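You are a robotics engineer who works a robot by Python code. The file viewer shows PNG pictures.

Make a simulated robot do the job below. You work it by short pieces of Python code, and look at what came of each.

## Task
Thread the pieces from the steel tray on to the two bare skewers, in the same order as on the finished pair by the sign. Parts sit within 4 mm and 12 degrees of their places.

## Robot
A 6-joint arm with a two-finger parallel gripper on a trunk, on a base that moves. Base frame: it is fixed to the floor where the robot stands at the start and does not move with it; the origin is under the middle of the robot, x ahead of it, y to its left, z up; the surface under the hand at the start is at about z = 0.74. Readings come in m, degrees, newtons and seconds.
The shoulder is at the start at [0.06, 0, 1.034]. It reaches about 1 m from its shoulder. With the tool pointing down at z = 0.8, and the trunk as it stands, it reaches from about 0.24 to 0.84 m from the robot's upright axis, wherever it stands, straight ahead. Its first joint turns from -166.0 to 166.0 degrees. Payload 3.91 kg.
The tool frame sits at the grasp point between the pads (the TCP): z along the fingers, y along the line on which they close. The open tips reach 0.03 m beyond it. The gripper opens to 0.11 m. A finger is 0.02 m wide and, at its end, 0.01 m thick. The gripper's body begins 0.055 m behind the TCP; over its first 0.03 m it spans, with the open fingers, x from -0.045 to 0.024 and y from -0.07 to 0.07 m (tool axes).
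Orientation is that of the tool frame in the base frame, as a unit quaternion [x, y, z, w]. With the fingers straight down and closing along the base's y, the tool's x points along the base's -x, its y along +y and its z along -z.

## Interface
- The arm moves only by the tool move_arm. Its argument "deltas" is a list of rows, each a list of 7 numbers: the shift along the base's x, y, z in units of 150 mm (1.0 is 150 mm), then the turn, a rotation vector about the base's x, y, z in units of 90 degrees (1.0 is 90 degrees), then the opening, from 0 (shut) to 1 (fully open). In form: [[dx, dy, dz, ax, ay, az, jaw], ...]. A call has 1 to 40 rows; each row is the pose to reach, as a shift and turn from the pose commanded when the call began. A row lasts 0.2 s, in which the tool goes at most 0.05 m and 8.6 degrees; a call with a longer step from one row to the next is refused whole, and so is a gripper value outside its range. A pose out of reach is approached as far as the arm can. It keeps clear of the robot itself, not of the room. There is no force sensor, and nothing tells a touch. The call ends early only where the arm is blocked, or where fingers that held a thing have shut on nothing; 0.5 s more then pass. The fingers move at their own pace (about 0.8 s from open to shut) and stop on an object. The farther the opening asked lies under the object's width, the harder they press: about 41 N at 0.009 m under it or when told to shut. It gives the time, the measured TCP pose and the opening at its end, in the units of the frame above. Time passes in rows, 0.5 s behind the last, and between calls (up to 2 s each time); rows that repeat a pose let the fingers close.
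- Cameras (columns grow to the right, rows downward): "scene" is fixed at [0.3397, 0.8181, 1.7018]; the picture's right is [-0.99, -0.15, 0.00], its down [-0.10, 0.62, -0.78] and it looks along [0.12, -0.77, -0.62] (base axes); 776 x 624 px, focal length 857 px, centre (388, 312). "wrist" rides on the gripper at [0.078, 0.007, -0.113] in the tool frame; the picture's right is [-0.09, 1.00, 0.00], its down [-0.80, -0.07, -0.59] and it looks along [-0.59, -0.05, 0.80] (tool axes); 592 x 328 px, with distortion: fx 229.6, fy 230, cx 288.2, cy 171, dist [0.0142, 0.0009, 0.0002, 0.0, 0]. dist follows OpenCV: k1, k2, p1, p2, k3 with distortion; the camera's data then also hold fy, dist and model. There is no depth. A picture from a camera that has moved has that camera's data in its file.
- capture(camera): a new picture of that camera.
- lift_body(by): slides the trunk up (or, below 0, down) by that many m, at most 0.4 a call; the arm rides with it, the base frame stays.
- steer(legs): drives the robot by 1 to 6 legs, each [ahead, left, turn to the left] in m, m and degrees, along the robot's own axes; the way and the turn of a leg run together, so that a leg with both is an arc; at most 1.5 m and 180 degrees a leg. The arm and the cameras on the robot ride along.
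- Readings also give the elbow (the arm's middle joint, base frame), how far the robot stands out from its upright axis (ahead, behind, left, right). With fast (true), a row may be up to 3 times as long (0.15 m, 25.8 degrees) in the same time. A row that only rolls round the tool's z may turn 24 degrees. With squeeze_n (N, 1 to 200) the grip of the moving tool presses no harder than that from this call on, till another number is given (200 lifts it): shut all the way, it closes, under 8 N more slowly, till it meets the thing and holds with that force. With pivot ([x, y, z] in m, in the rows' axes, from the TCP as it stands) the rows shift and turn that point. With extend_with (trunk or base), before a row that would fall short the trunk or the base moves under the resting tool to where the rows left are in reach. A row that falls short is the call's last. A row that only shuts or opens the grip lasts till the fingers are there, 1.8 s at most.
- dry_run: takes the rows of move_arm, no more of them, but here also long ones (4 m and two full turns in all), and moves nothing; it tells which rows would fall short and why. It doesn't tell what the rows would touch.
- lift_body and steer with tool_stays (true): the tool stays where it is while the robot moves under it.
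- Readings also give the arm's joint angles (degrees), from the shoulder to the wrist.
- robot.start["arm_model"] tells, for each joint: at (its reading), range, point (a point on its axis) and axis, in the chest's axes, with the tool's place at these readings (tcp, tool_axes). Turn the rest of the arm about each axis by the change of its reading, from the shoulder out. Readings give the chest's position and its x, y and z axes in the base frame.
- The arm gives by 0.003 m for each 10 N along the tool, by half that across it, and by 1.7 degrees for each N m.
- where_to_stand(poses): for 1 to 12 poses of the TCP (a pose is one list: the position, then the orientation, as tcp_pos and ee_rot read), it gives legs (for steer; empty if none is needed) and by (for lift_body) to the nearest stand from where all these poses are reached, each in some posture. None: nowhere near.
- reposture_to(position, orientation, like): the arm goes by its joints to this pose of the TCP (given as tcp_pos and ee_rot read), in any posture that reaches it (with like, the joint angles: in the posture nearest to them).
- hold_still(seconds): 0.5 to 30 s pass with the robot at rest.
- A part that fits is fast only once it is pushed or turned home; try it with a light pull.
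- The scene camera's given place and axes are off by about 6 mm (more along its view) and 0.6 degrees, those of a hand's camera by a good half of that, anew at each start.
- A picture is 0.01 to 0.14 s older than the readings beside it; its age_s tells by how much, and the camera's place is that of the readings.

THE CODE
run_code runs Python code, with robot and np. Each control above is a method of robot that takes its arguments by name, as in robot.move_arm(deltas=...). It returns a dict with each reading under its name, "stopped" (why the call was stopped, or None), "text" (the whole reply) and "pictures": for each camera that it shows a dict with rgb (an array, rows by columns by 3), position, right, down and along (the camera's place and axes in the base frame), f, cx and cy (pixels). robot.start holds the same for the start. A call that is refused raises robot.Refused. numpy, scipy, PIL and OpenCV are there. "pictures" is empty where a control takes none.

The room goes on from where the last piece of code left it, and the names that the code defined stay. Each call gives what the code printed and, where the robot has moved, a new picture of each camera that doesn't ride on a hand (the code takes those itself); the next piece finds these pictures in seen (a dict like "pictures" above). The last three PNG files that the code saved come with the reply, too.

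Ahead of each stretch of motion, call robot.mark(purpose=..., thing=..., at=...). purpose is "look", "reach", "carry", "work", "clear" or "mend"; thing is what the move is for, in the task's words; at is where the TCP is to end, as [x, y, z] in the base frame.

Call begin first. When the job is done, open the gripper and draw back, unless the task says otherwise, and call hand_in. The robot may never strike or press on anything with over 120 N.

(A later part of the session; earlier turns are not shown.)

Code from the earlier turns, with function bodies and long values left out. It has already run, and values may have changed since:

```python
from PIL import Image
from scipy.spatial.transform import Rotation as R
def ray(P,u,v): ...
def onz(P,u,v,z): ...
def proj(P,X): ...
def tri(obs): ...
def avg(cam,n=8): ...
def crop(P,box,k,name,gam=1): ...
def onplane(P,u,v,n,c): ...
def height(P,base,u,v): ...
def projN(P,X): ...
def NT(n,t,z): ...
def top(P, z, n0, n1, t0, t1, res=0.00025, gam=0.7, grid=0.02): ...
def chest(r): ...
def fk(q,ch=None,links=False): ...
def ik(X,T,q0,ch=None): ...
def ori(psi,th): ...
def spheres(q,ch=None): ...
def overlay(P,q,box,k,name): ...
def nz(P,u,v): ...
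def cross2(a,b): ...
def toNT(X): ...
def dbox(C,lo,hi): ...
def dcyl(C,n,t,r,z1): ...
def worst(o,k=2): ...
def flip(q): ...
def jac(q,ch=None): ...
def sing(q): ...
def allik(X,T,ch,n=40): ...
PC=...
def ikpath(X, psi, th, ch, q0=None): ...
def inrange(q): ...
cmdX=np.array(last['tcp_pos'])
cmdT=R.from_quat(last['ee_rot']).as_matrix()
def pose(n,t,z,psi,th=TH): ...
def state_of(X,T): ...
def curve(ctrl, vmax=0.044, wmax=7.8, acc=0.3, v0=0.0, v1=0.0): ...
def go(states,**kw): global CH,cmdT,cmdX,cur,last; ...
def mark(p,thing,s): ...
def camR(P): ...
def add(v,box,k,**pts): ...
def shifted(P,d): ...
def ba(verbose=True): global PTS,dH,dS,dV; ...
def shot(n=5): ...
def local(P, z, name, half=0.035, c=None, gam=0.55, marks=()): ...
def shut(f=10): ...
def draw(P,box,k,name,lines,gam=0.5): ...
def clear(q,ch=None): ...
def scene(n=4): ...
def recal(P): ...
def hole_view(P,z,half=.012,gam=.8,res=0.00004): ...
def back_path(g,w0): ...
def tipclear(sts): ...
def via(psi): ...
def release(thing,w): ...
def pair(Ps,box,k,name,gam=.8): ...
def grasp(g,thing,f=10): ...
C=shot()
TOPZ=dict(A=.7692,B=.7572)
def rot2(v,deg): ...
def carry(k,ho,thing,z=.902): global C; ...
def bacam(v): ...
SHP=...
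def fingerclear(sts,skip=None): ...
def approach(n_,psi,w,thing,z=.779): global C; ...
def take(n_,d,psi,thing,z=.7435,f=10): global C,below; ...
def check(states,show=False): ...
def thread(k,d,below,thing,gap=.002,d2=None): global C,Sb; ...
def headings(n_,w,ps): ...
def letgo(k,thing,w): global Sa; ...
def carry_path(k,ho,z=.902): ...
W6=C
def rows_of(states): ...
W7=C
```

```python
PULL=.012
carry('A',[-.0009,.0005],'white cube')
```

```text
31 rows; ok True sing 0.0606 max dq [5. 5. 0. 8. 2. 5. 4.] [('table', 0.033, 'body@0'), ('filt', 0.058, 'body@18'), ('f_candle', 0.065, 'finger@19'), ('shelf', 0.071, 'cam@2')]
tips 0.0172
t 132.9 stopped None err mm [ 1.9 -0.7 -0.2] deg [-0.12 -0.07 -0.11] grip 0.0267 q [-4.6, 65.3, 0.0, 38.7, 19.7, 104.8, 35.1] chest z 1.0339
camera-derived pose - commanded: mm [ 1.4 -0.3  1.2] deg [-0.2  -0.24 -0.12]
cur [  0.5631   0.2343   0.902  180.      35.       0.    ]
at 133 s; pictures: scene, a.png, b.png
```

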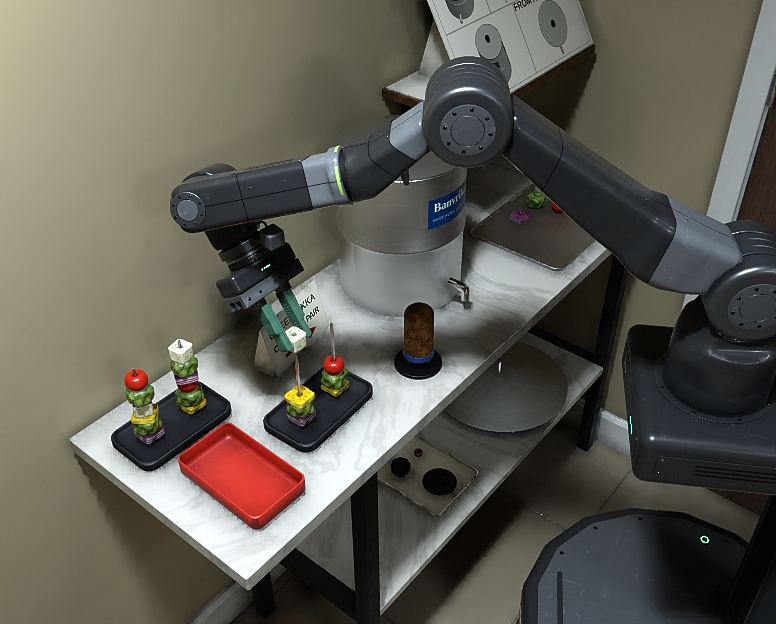

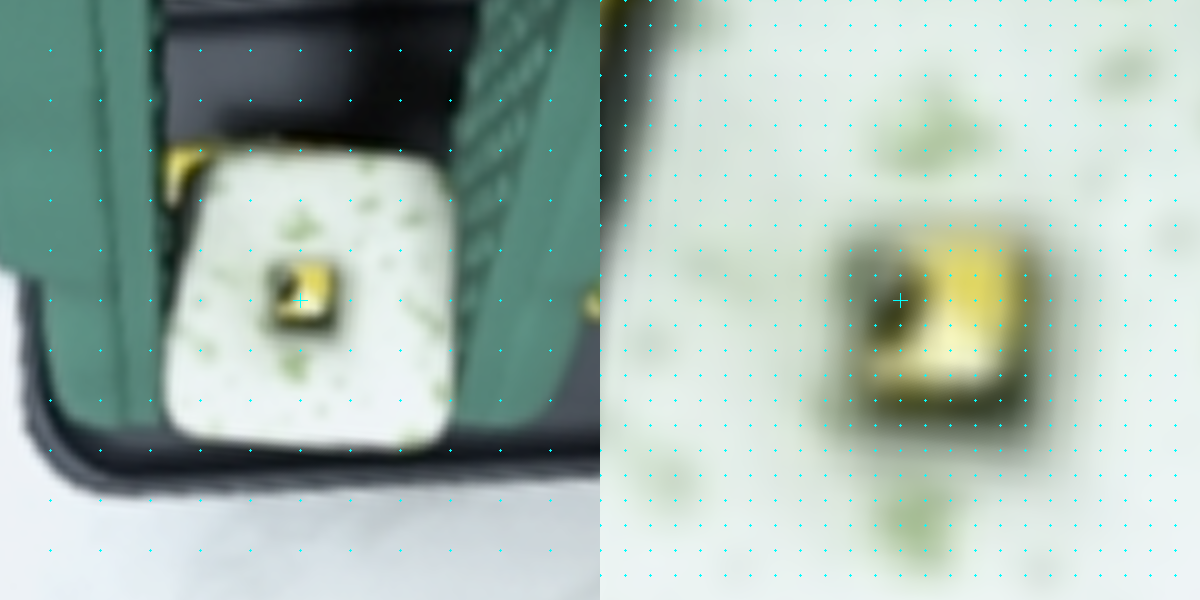

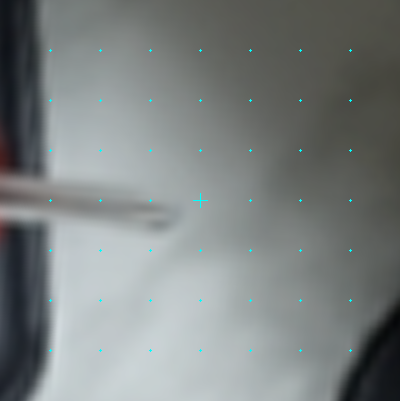

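```python
r=thread('A',[-.0007,.0003],below,'white cube',gap=.001,d2=[0,-.0001])
```

```text
10 rows; ok True sing 0.1169 max dq [0. 1. 0. 0. 0. 1. 0.] [('A', 0.025, 'body@9'), ('B', 0.028, 'body@9'), ('model', 0.052, 'body@9'), ('sign', 0.054, 'body@9')]
t 135.4 stopped None err mm [-0.   1.6 -1.8] deg [-0.12 -0.07 -0.11] grip 0.0267 q [-4.7, 72.6, 0.0, 39.5, 19.2, 97.3, 32.5] chest z 1.0339
camera-derived pose - commanded: mm [-0.   1.3 -1. ] deg [-0.15 -0.22 -0.11]
cur [  0.5631   0.2342   0.8105 180.      35.       0.    ]
at 135 s; pictures: scene, a.png, b.png
```

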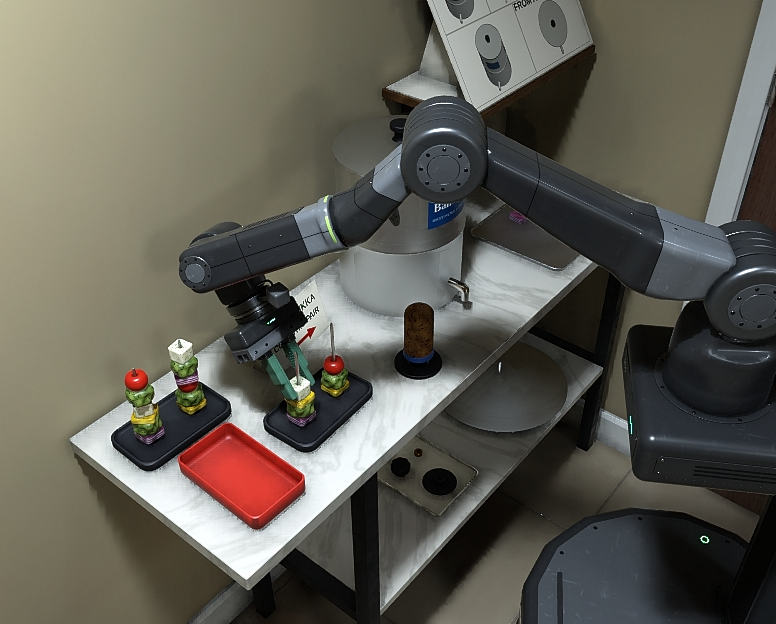

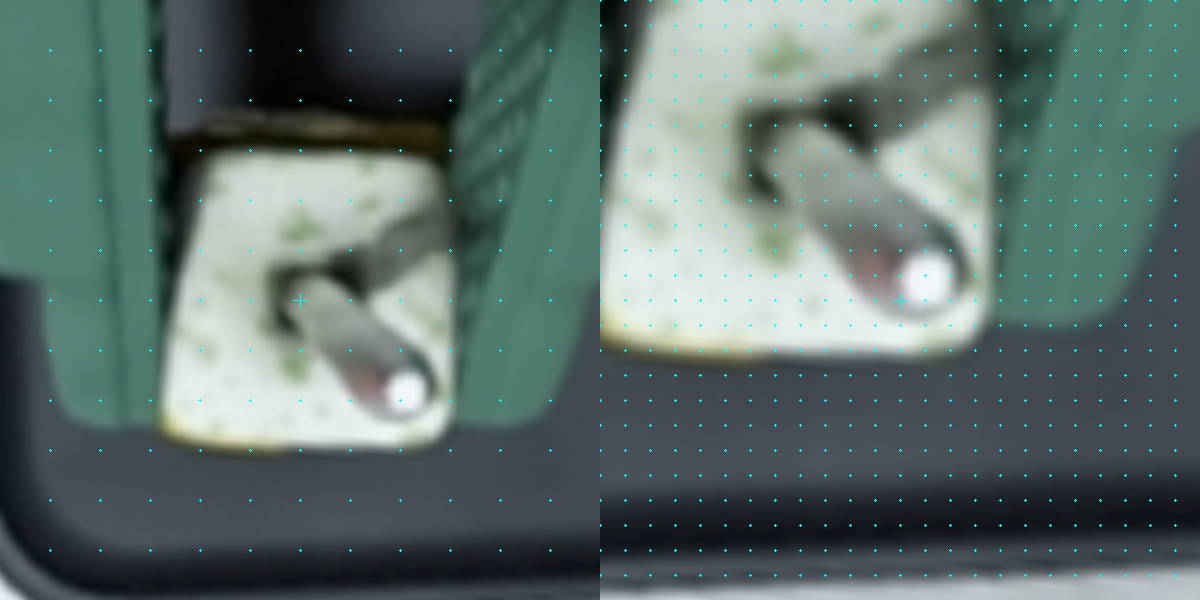

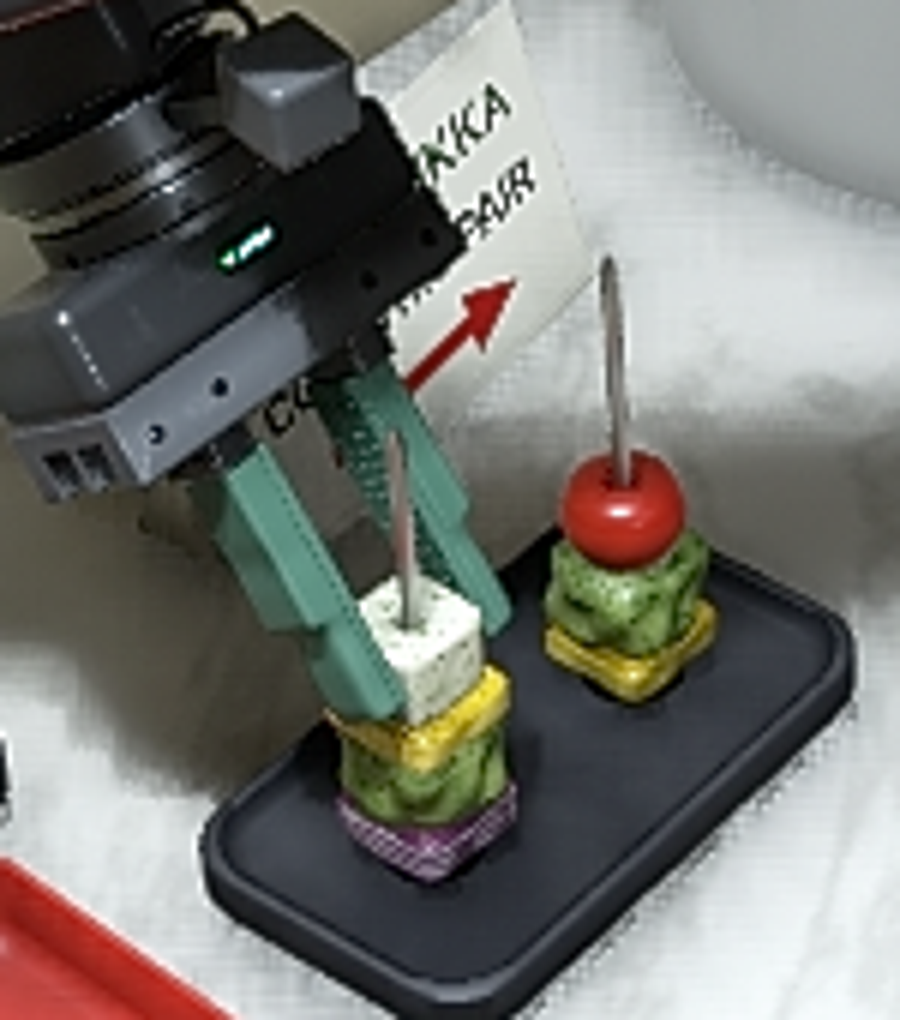

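```python
letgo('A','white cube',.044);TOPZ['A']=.830
approach('pur1',-7,.044,'onion piece',z=.776)
```

```text
t 136.1 stopped None err mm [ 0.1  1.7 -1.6] deg [-0.28 -0.01 -0.17] grip 0.0438 q [-4.7, 72.5, 0.0, 39.5, 19.2, 97.3, 32.6] chest z 1.0339
33 rows; ok True sing 0.0572 max dq [5. 6. 0. 9. 2. 5. 5.] [('A', 0.028, 'body@0'), ('shelf', 0.03, 'wrist@32'), ('B', 0.032, 'body@0'), ('model', 0.052, 'body@0')]
tips 0.0195 way [('g3', 12.3), ('pur1', 21.3), ('red2', 45.4), ('rim', 45.9)] grip [('g3', 4.3), ('pur1', 5.0), ('rim', 29.5), ('red2', 31.5)]
t 143.6 stopped None err mm [2.6 0.1 0.7] deg [ 0.2   0.04 -0.11] grip 0.0438 q [65.5, 58.5, 0.0, 76.5, 50.9, 20.4, 107.4] chest z 1.0347
camera-derived pose - commanded: mm [ 2.6 -1.3  0.7] deg [ 0.19  0.09 -0.29]
cur [ 0.6135 -0.4704  0.776  -7.     35.      0.044 ]
at 144 s; pictures: scene, c.png, a.png, b.png
```

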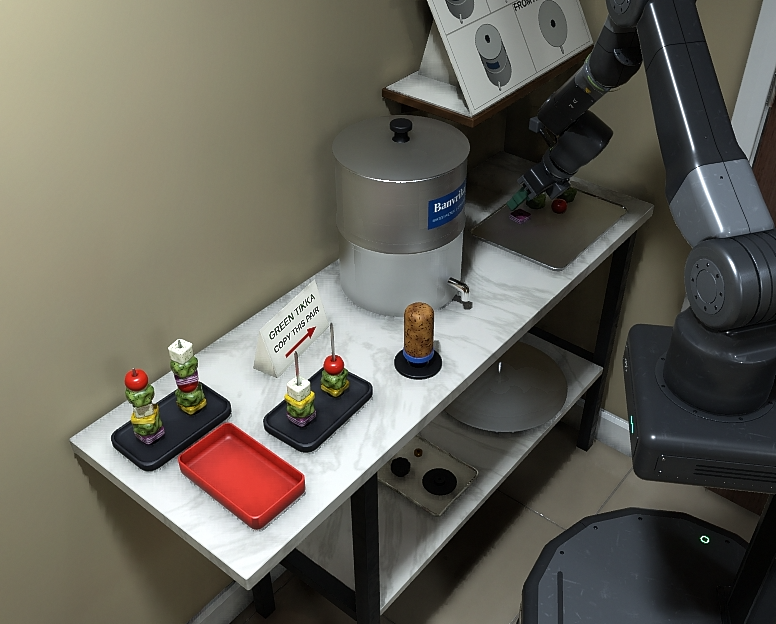

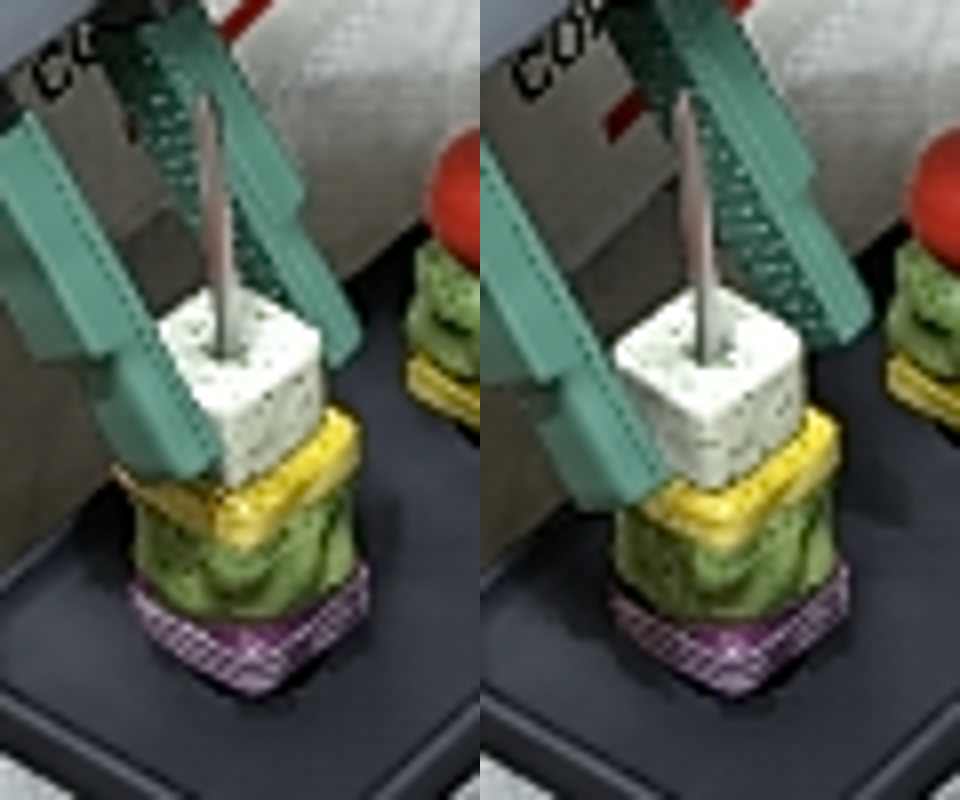

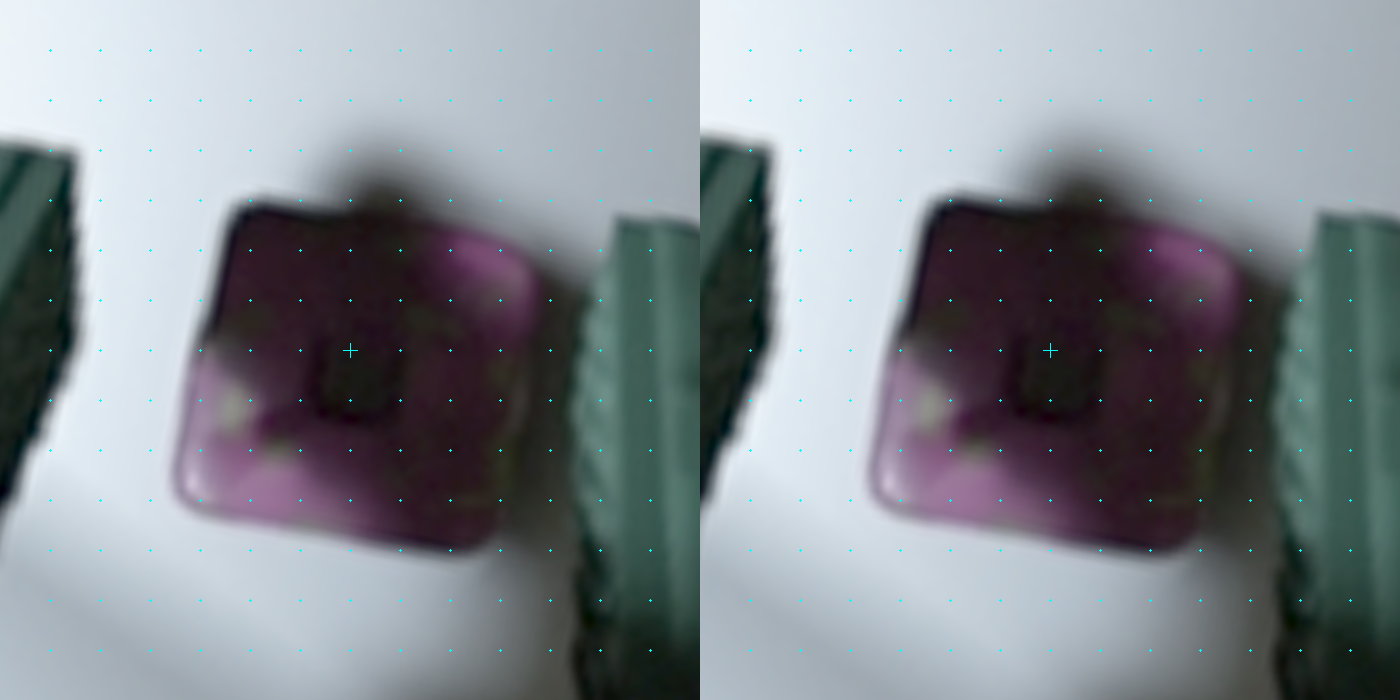

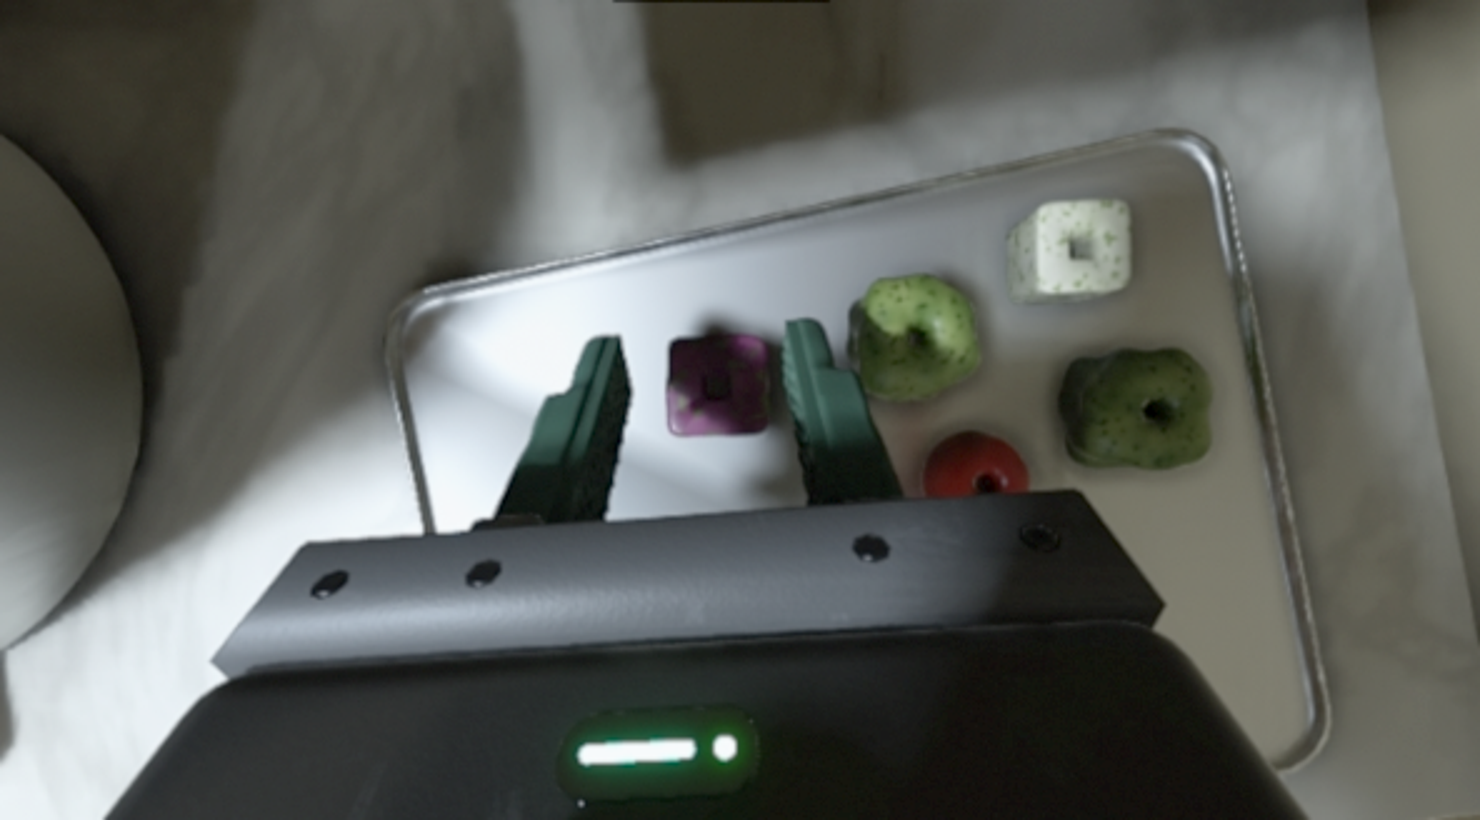

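```python
W8=C
take('pur1',[-.0005,-.0016],-9.5,'onion piece',z=.7435)
Image.fromarray(np.vstack([np.hstack([local(P,.757,None,half=.028,c=PC[n_][:2],gam=.6)[:560,:560] for P in (W6,W7,W8,C)]) for n_ in ('g3','g4')])).resize((1680,840)).save('b.png')
```

```text
6 rows; ok True sing 0.0479 max dq [0. 1. 0. 0. 2. 1. 2.] [('table', 0.026, 'body@4'), ('shelf', 0.03, 'wrist@0'), ('filt', 0.142, 'body@4'), ('f_filt', 0.166, 'finger@0')]
t 146.3 stopped None err mm [ 1.6  0.8 -0.2] deg [0.03 0.13 0.05] grip 0.0339 q [65.6, 62.0, 0.0, 76.0, 56.4, 17.5, 103.1] chest z 1.0347
camera-derived pose - commanded: mm [0.7 2.2 2.5] deg [0.04 0.18 0.15]
below 0.0026
at 146 s; pictures: scene, a.png, b.png
```

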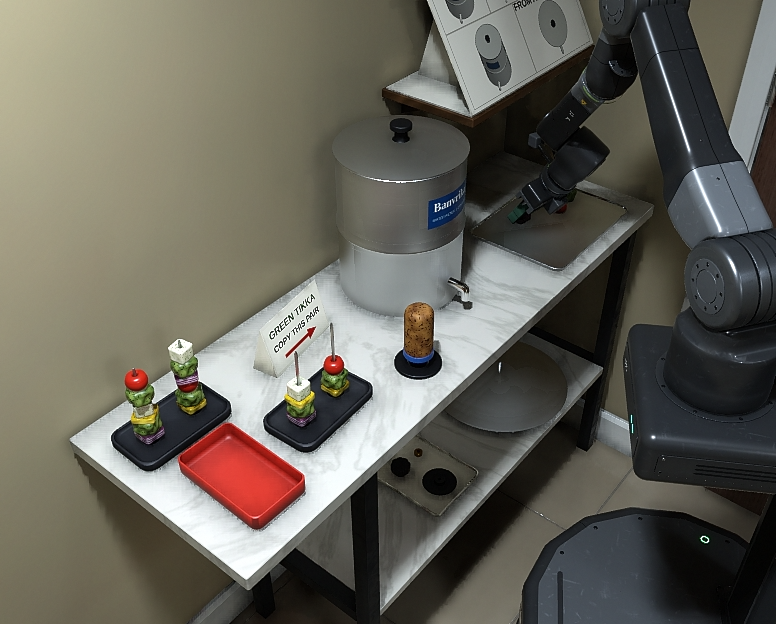

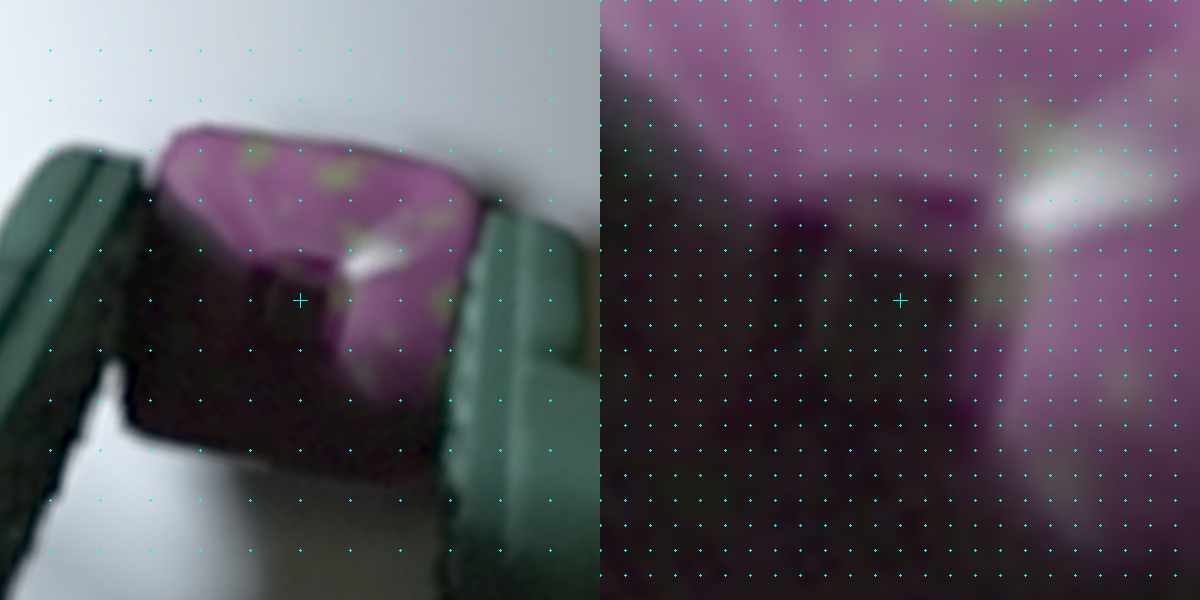

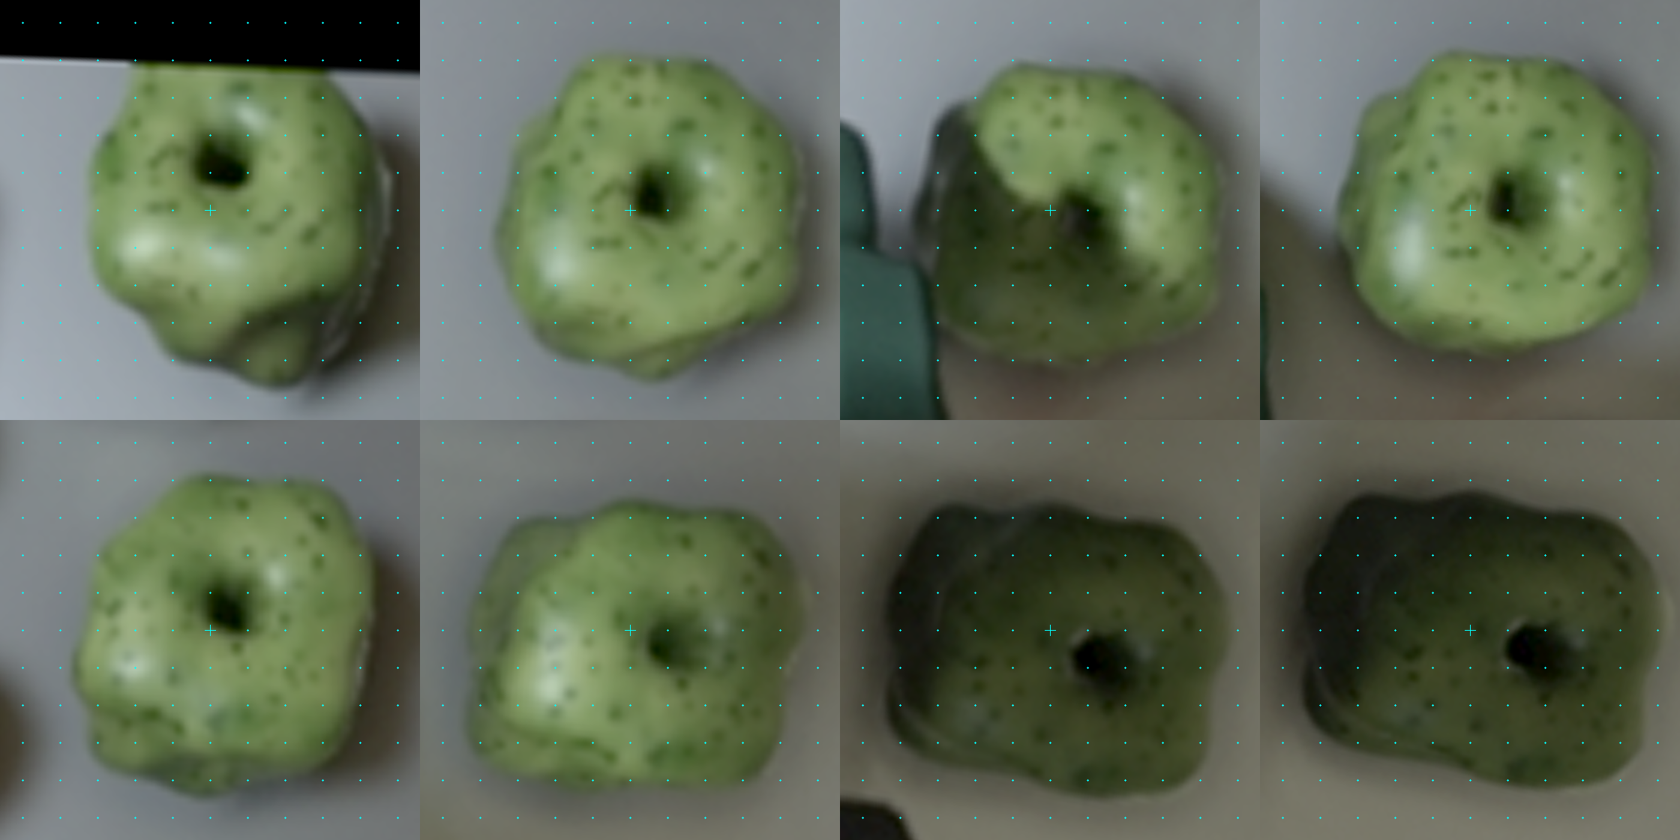

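```python
PULL=.025
carry('B',[-.0002,.0004],'onion piece')
```

```text
33 rows; ok True sing 0.0486 max dq [5. 5. 0. 6. 3. 4. 6.] [('table', 0.033, 'body@0'), ('shelf', 0.036, 'wrist@0'), ('filt', 0.05, 'body@20'), ('f_candle', 0.064, 'finger@22')]
tips 0.0175
t 153.7 stopped None err mm [ 2.2 -0.7  1. ] deg [-0.07  0.16 -0.12] grip 0.0339 q [1.2, 61.2, 0.0, 47.9, 16.6, 101.8, 28.2] chest z 1.0329
camera-derived pose - commanded: mm [1.3 0.8 0.7] deg [-0.06  0.07 -0.15]
cur [  0.5672   0.1549   0.902  180.      35.       0.    ]
at 154 s; pictures: scene, a.png, b.png
```

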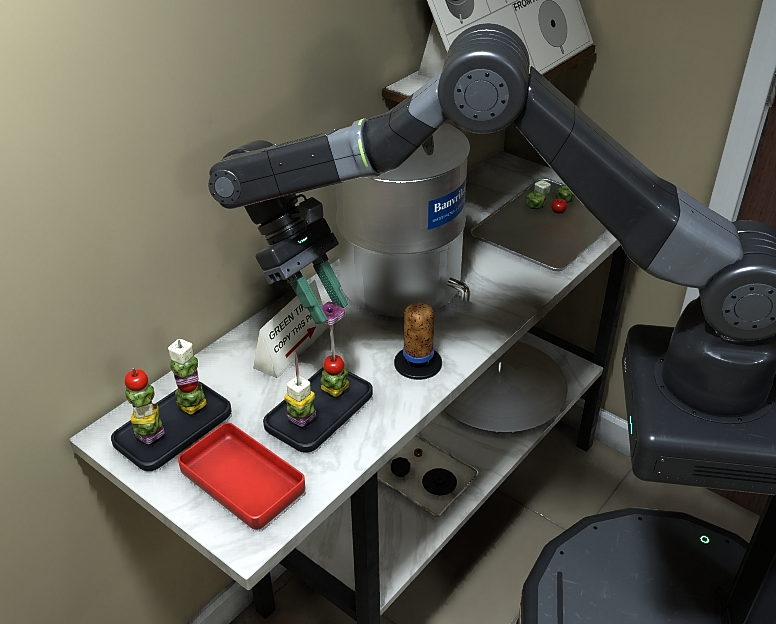

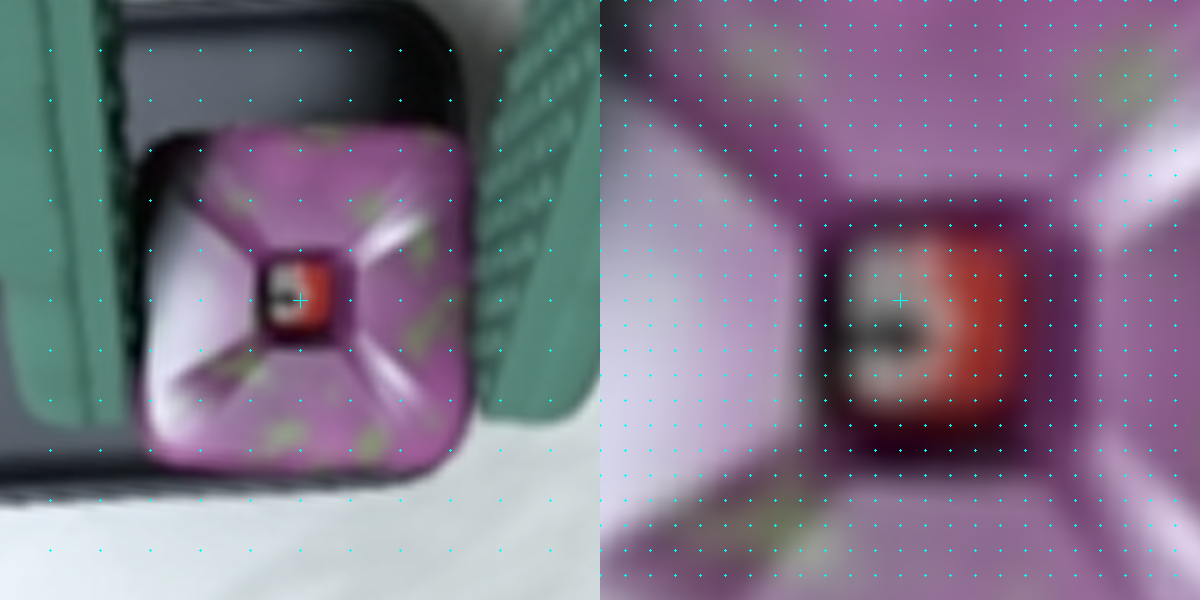

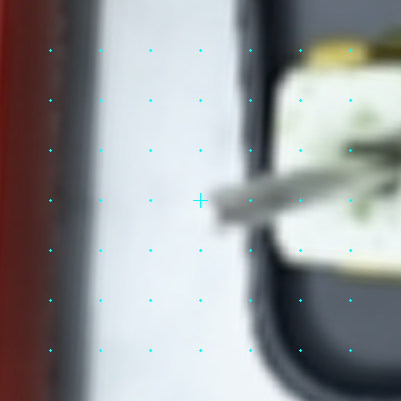

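```python
r=thread('B',[-.001,.0004],below,'onion piece',gap=.0015,d2=[-.0002,.0001])
```

```text
10 rows; ok True sing 0.1312 max dq [0. 1. 0. 1. 0. 1. 0.] [('B', 0.029, 'body@9'), ('A', 0.037, 'body@9'), ('sign', 0.06, 'body@9'), ('f_candle', 0.081, 'finger@5')]
t 156.1 stopped None err mm [-0.   1.   2.8] deg [-0.14  0.29 -0.25] grip 0.0339 q [1.1, 67.6, 0.0, 48.9, 16.4, 95.0, 26.2] chest z 1.0329
camera-derived pose - commanded: mm [-1.5 -0.8  3.5] deg [-0.22  0.26 -0.22]
cur [  0.567    0.155    0.8216 180.      35.       0.    ]
at 156 s; pictures: scene, a.png, b.png
```

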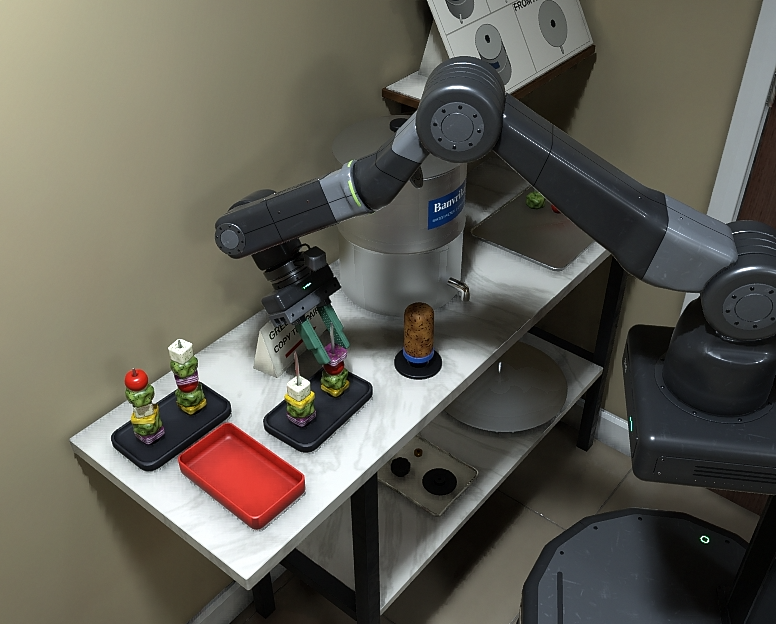

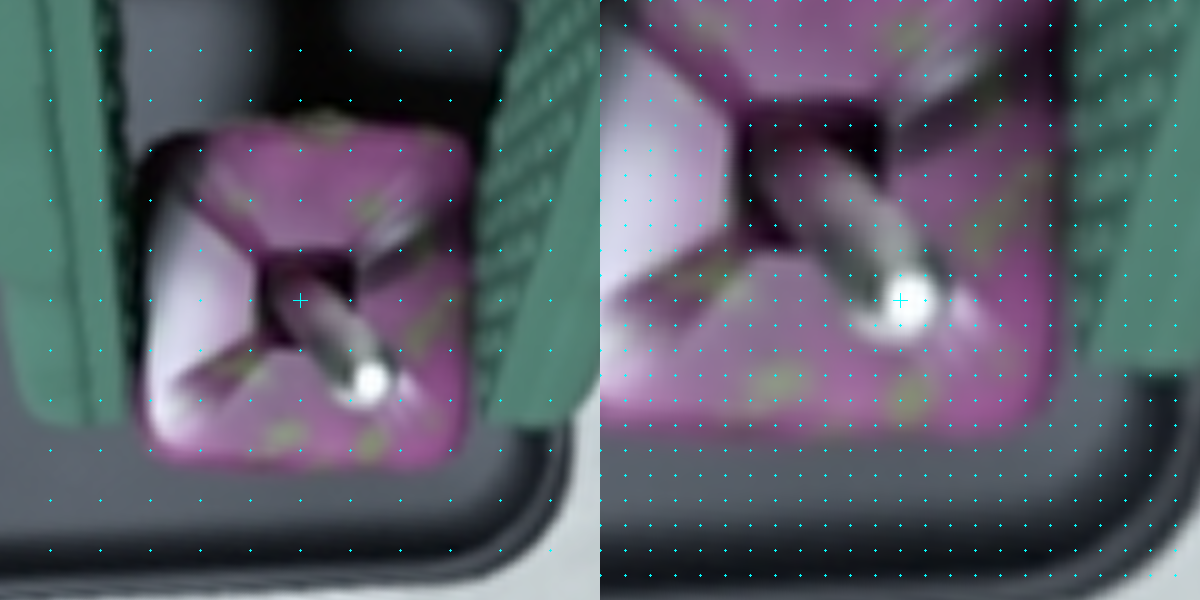

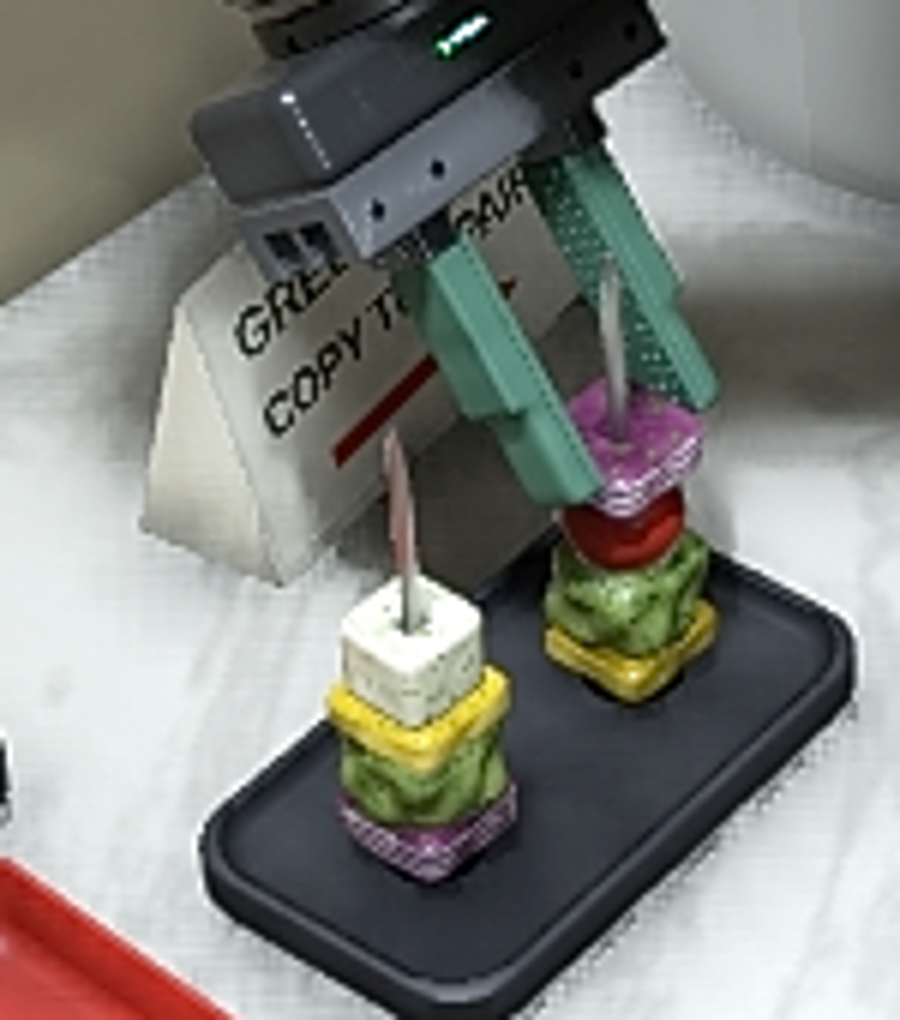

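```python
letgo('B','onion piece',.045);TOPZ['B']=.8295
SHP['g4']=(.018,-6)
headings('g3',.045,(-25,-15,-5,5,15,25,35))
headings('g4',.043,(-10,-6,0,5))
```

```text
t 156.7 stopped None err mm [0.1 0.5 3. ] deg [ 0.23  0.02 -0.1 ] grip 0.0446 q [1.2, 67.3, 0.0, 49.3, 16.4, 94.4, 25.9] chest z 1.0329
g3 -25 True 0.0388 [('shelf', 0.022, 'wrist')] [('red2', 8.3), ('whi2', 10.5), ('g4', 14.3)]
g3 -15 True 0.0579 [('shelf', 0.026, 'wrist')] [('whi2', 5.9), ('g4', 12.1), ('red2', 12.3)]
g3 -5 True 0.0768 [('shelf', 0.03, 'wrist')] [('whi2', 5.2), ('g4', 10.0), ('red2', 15.7)]
g3 5 True 0.0962 [('shelf', 0.031, 'wrist')] [('whi2', 6.8), ('g4', 7.8), ('red2', 20.0)]
g3 15 True 0.1145 [('shelf', 0.028, 'wrist')] [('whi2', 4.7), ('g4', 9.2), ('rim', 23.5)]
g3 25 True 0.1278 [('shelf', 0.021, 'wrist')] [('whi2', 0.5), ('g4', 14.0), ('rim', 19.0)]
g3 35 True 0.1311 [('shelf', 0.01, 'wrist')] [('whi2', -1.8), ('red2', 15.0), ('rim', 15.3)]
g4 -10 True 0.0822 [('wall', 0.049, 'body')] [('red2', -0.3), ('rim', 7.4), ('g3', 16.0)]
g4 -6 True 0.0899 [('wall', 0.045, 'body')] [('red2', -0.5), ('rim', 7.7), ('g3', 16.9)]
g4 0 True 0.1013 [('wall', 0.04, 'body')] [('red2', 0.4), ('rim', 8.1), ('g3', 19.0)]
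g4 5 True 0.1103 [('wall', 0.034, 'body')] [('red2', 2.2), ('rim', 7.6), ('g3', 18.8)]
at 157 s; pictures: scene, c.png
```

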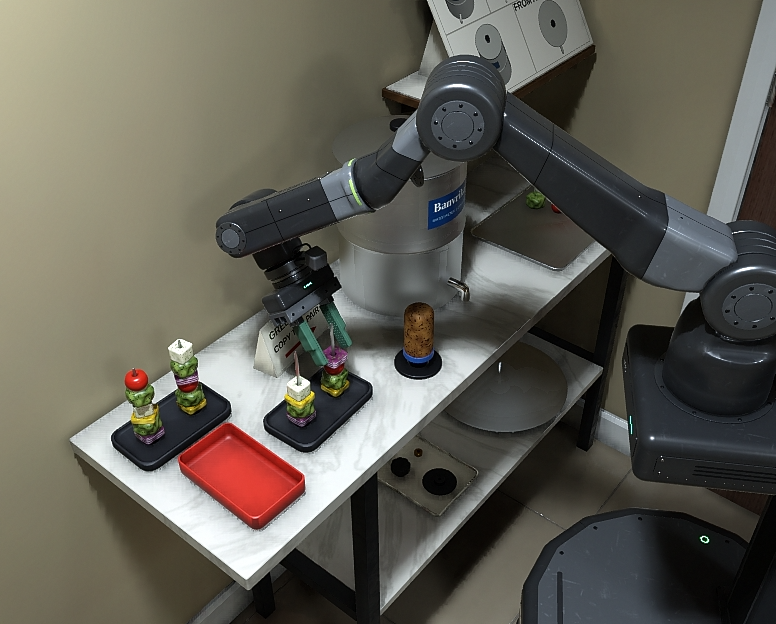

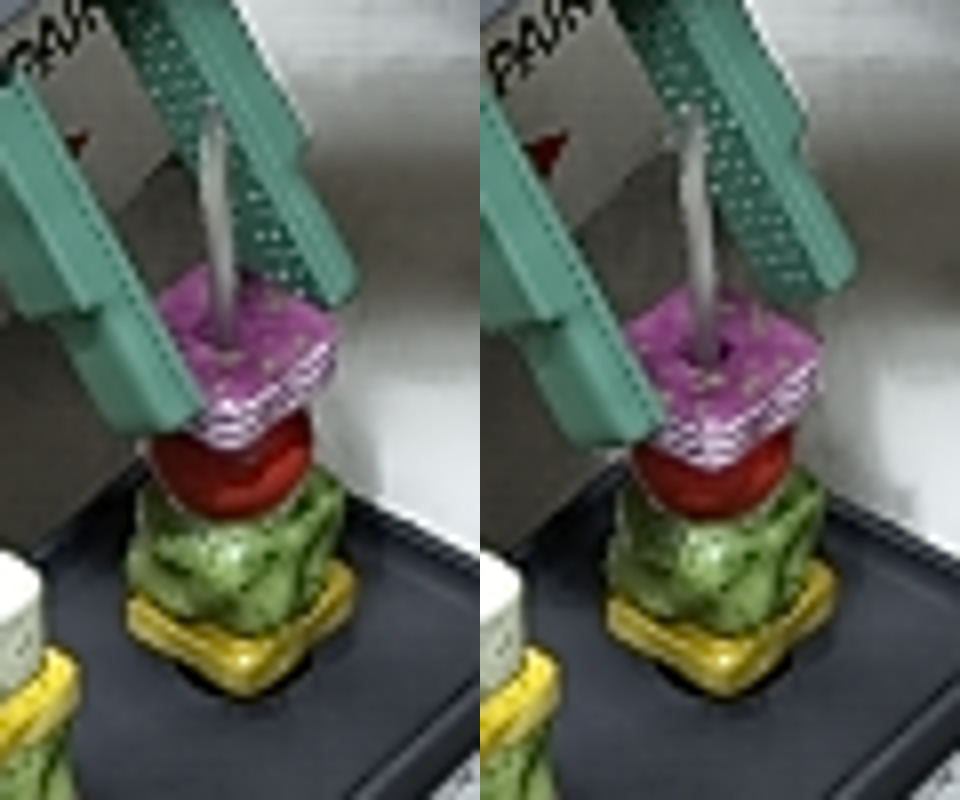

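```python
TOPZ['B']=.829
approach('g3',-12,.045,'green piece',z=.779)
Image.fromarray(hole_view(C,.765,gam=.45)).save('c.png')
```

```text
34 rows; ok True sing 0.0637 max dq [5. 6. 0. 8. 3. 4. 6.] [('shelf', 0.027, 'wrist@33'), ('B', 0.035, 'body@0'), ('A', 0.042, 'body@0'), ('filt', 0.052, 'body@12')]
tips 0.02 way [('g3', 11.0), ('g4', 22.6), ('whi2', 23.2), ('red2', 32.1)] grip [('g3', 3.8), ('whi2', 5.1), ('g4', 11.6), ('red2', 13.5)]
t 164.3 stopped None err mm [-1.  -2.   0.9] deg [-0.1   0.09  0.19] grip 0.0446 q [69.2, 60.6, 0.0, 70.6, 43.1, 22.4, 116.2] chest z 1.0342
camera-derived pose - commanded: mm [-1.3 -1.8  2.8] deg [-0.06  0.11  0.21]
cur [  0.6152  -0.5334   0.779  -12.      35.       0.045 ]
at 164 s; pictures: scene, a.png, b.png, c.png
```

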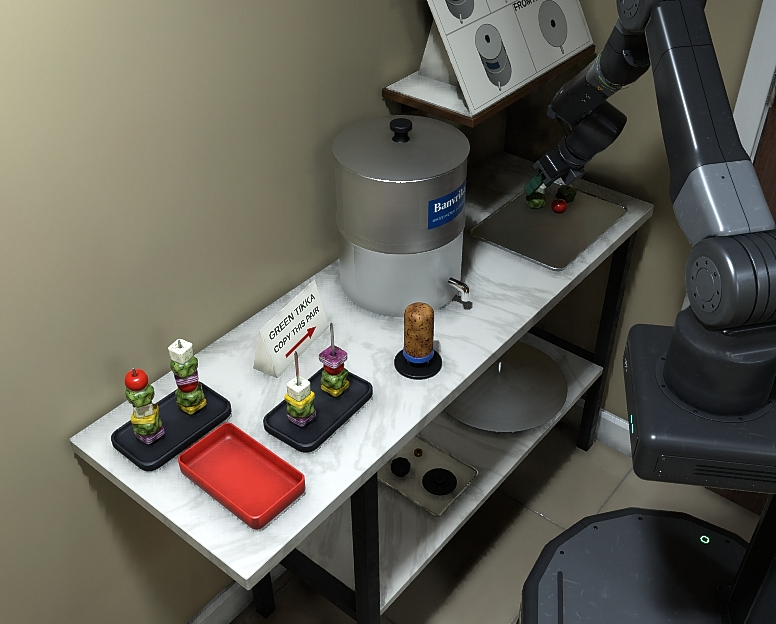

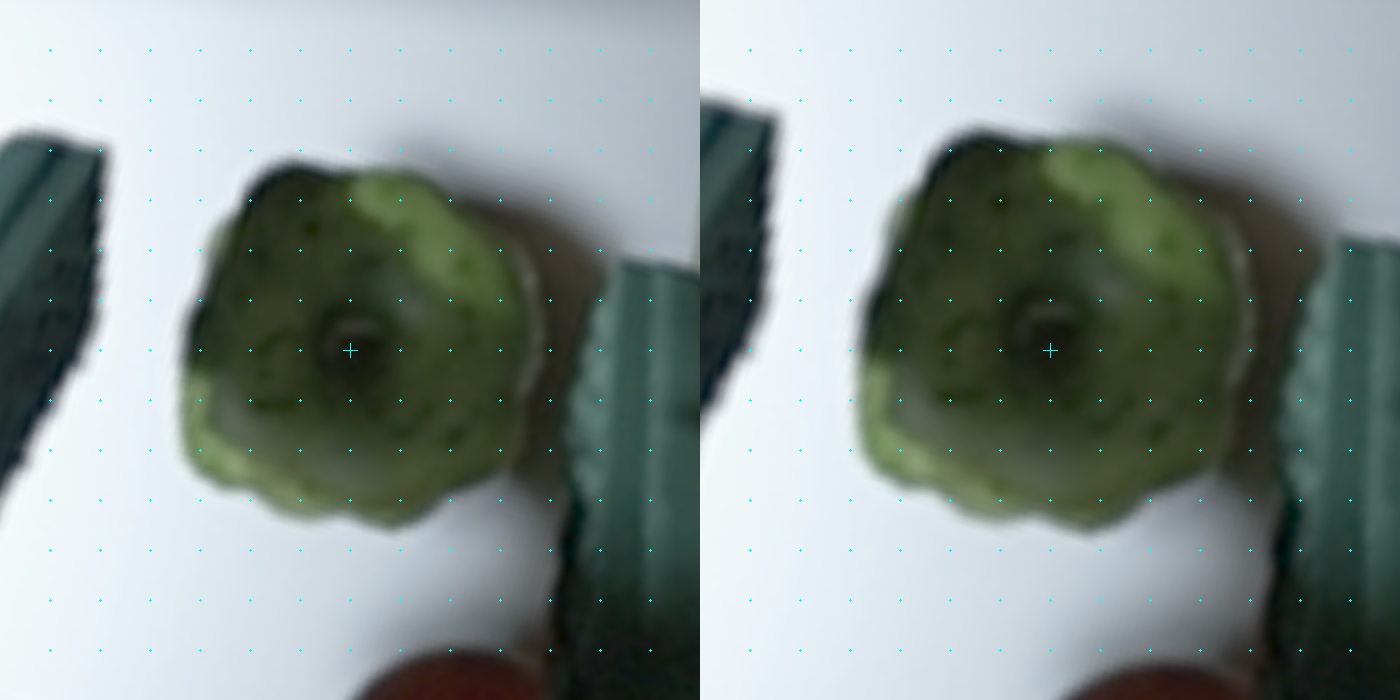

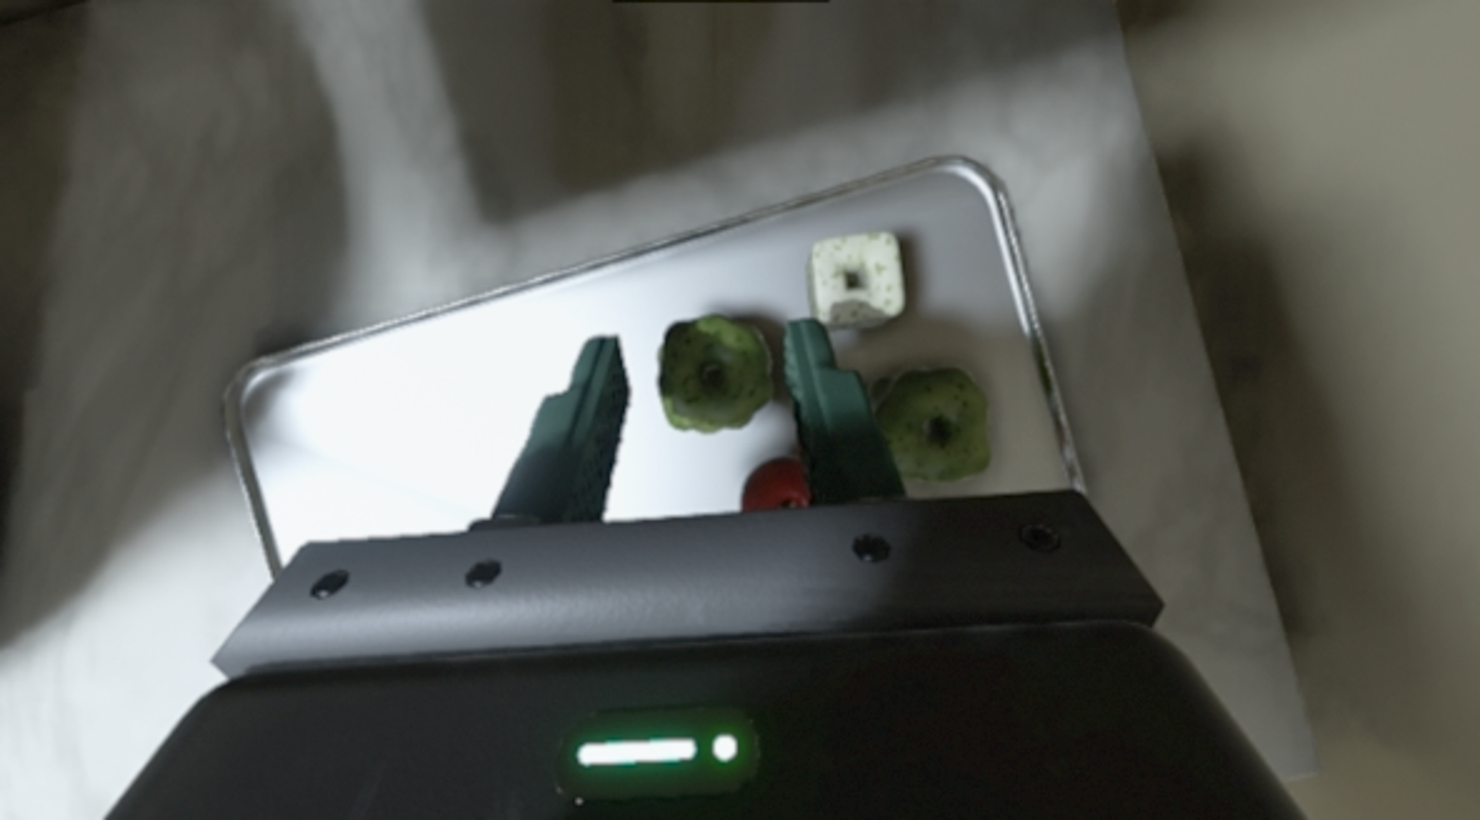

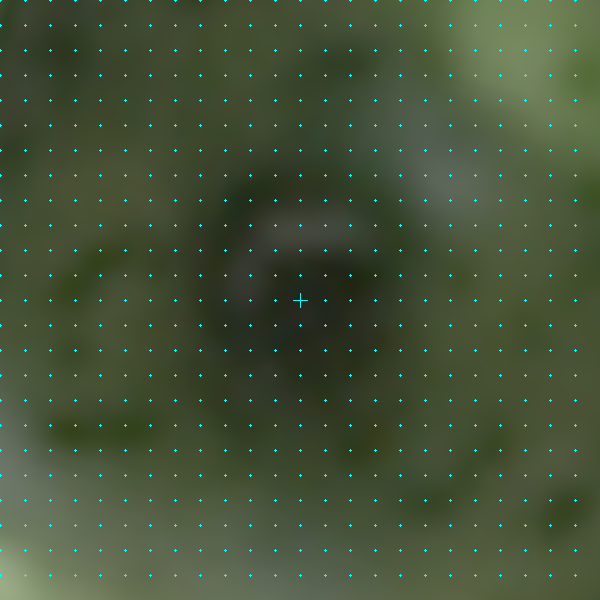

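```python
take('g3',[-.0005,-.0024],-13,'green piece',z=.744)
```

```text
6 rows; ok True sing 0.0569 max dq [0. 1. 0. 0. 2. 1. 2.] [('table', 0.026, 'body@4'), ('shelf', 0.027, 'wrist@0'), ('wall', 0.113, 'body@4'), ('filt', 0.194, 'fore@2')]
t 166.9 stopped None err mm [1.5 0.8 1.4] deg [ 0.15 -0.01 -0.02] grip 0.0354 q [69.3, 64.4, 0.0, 69.5, 47.7, 20.1, 112.3] chest z 1.0342
camera-derived pose - commanded: mm [1.2 2.4 3.3] deg [ 0.25 -0.03 -0.07]
below 0.0044
at 167 s; pictures: scene, a.png
```

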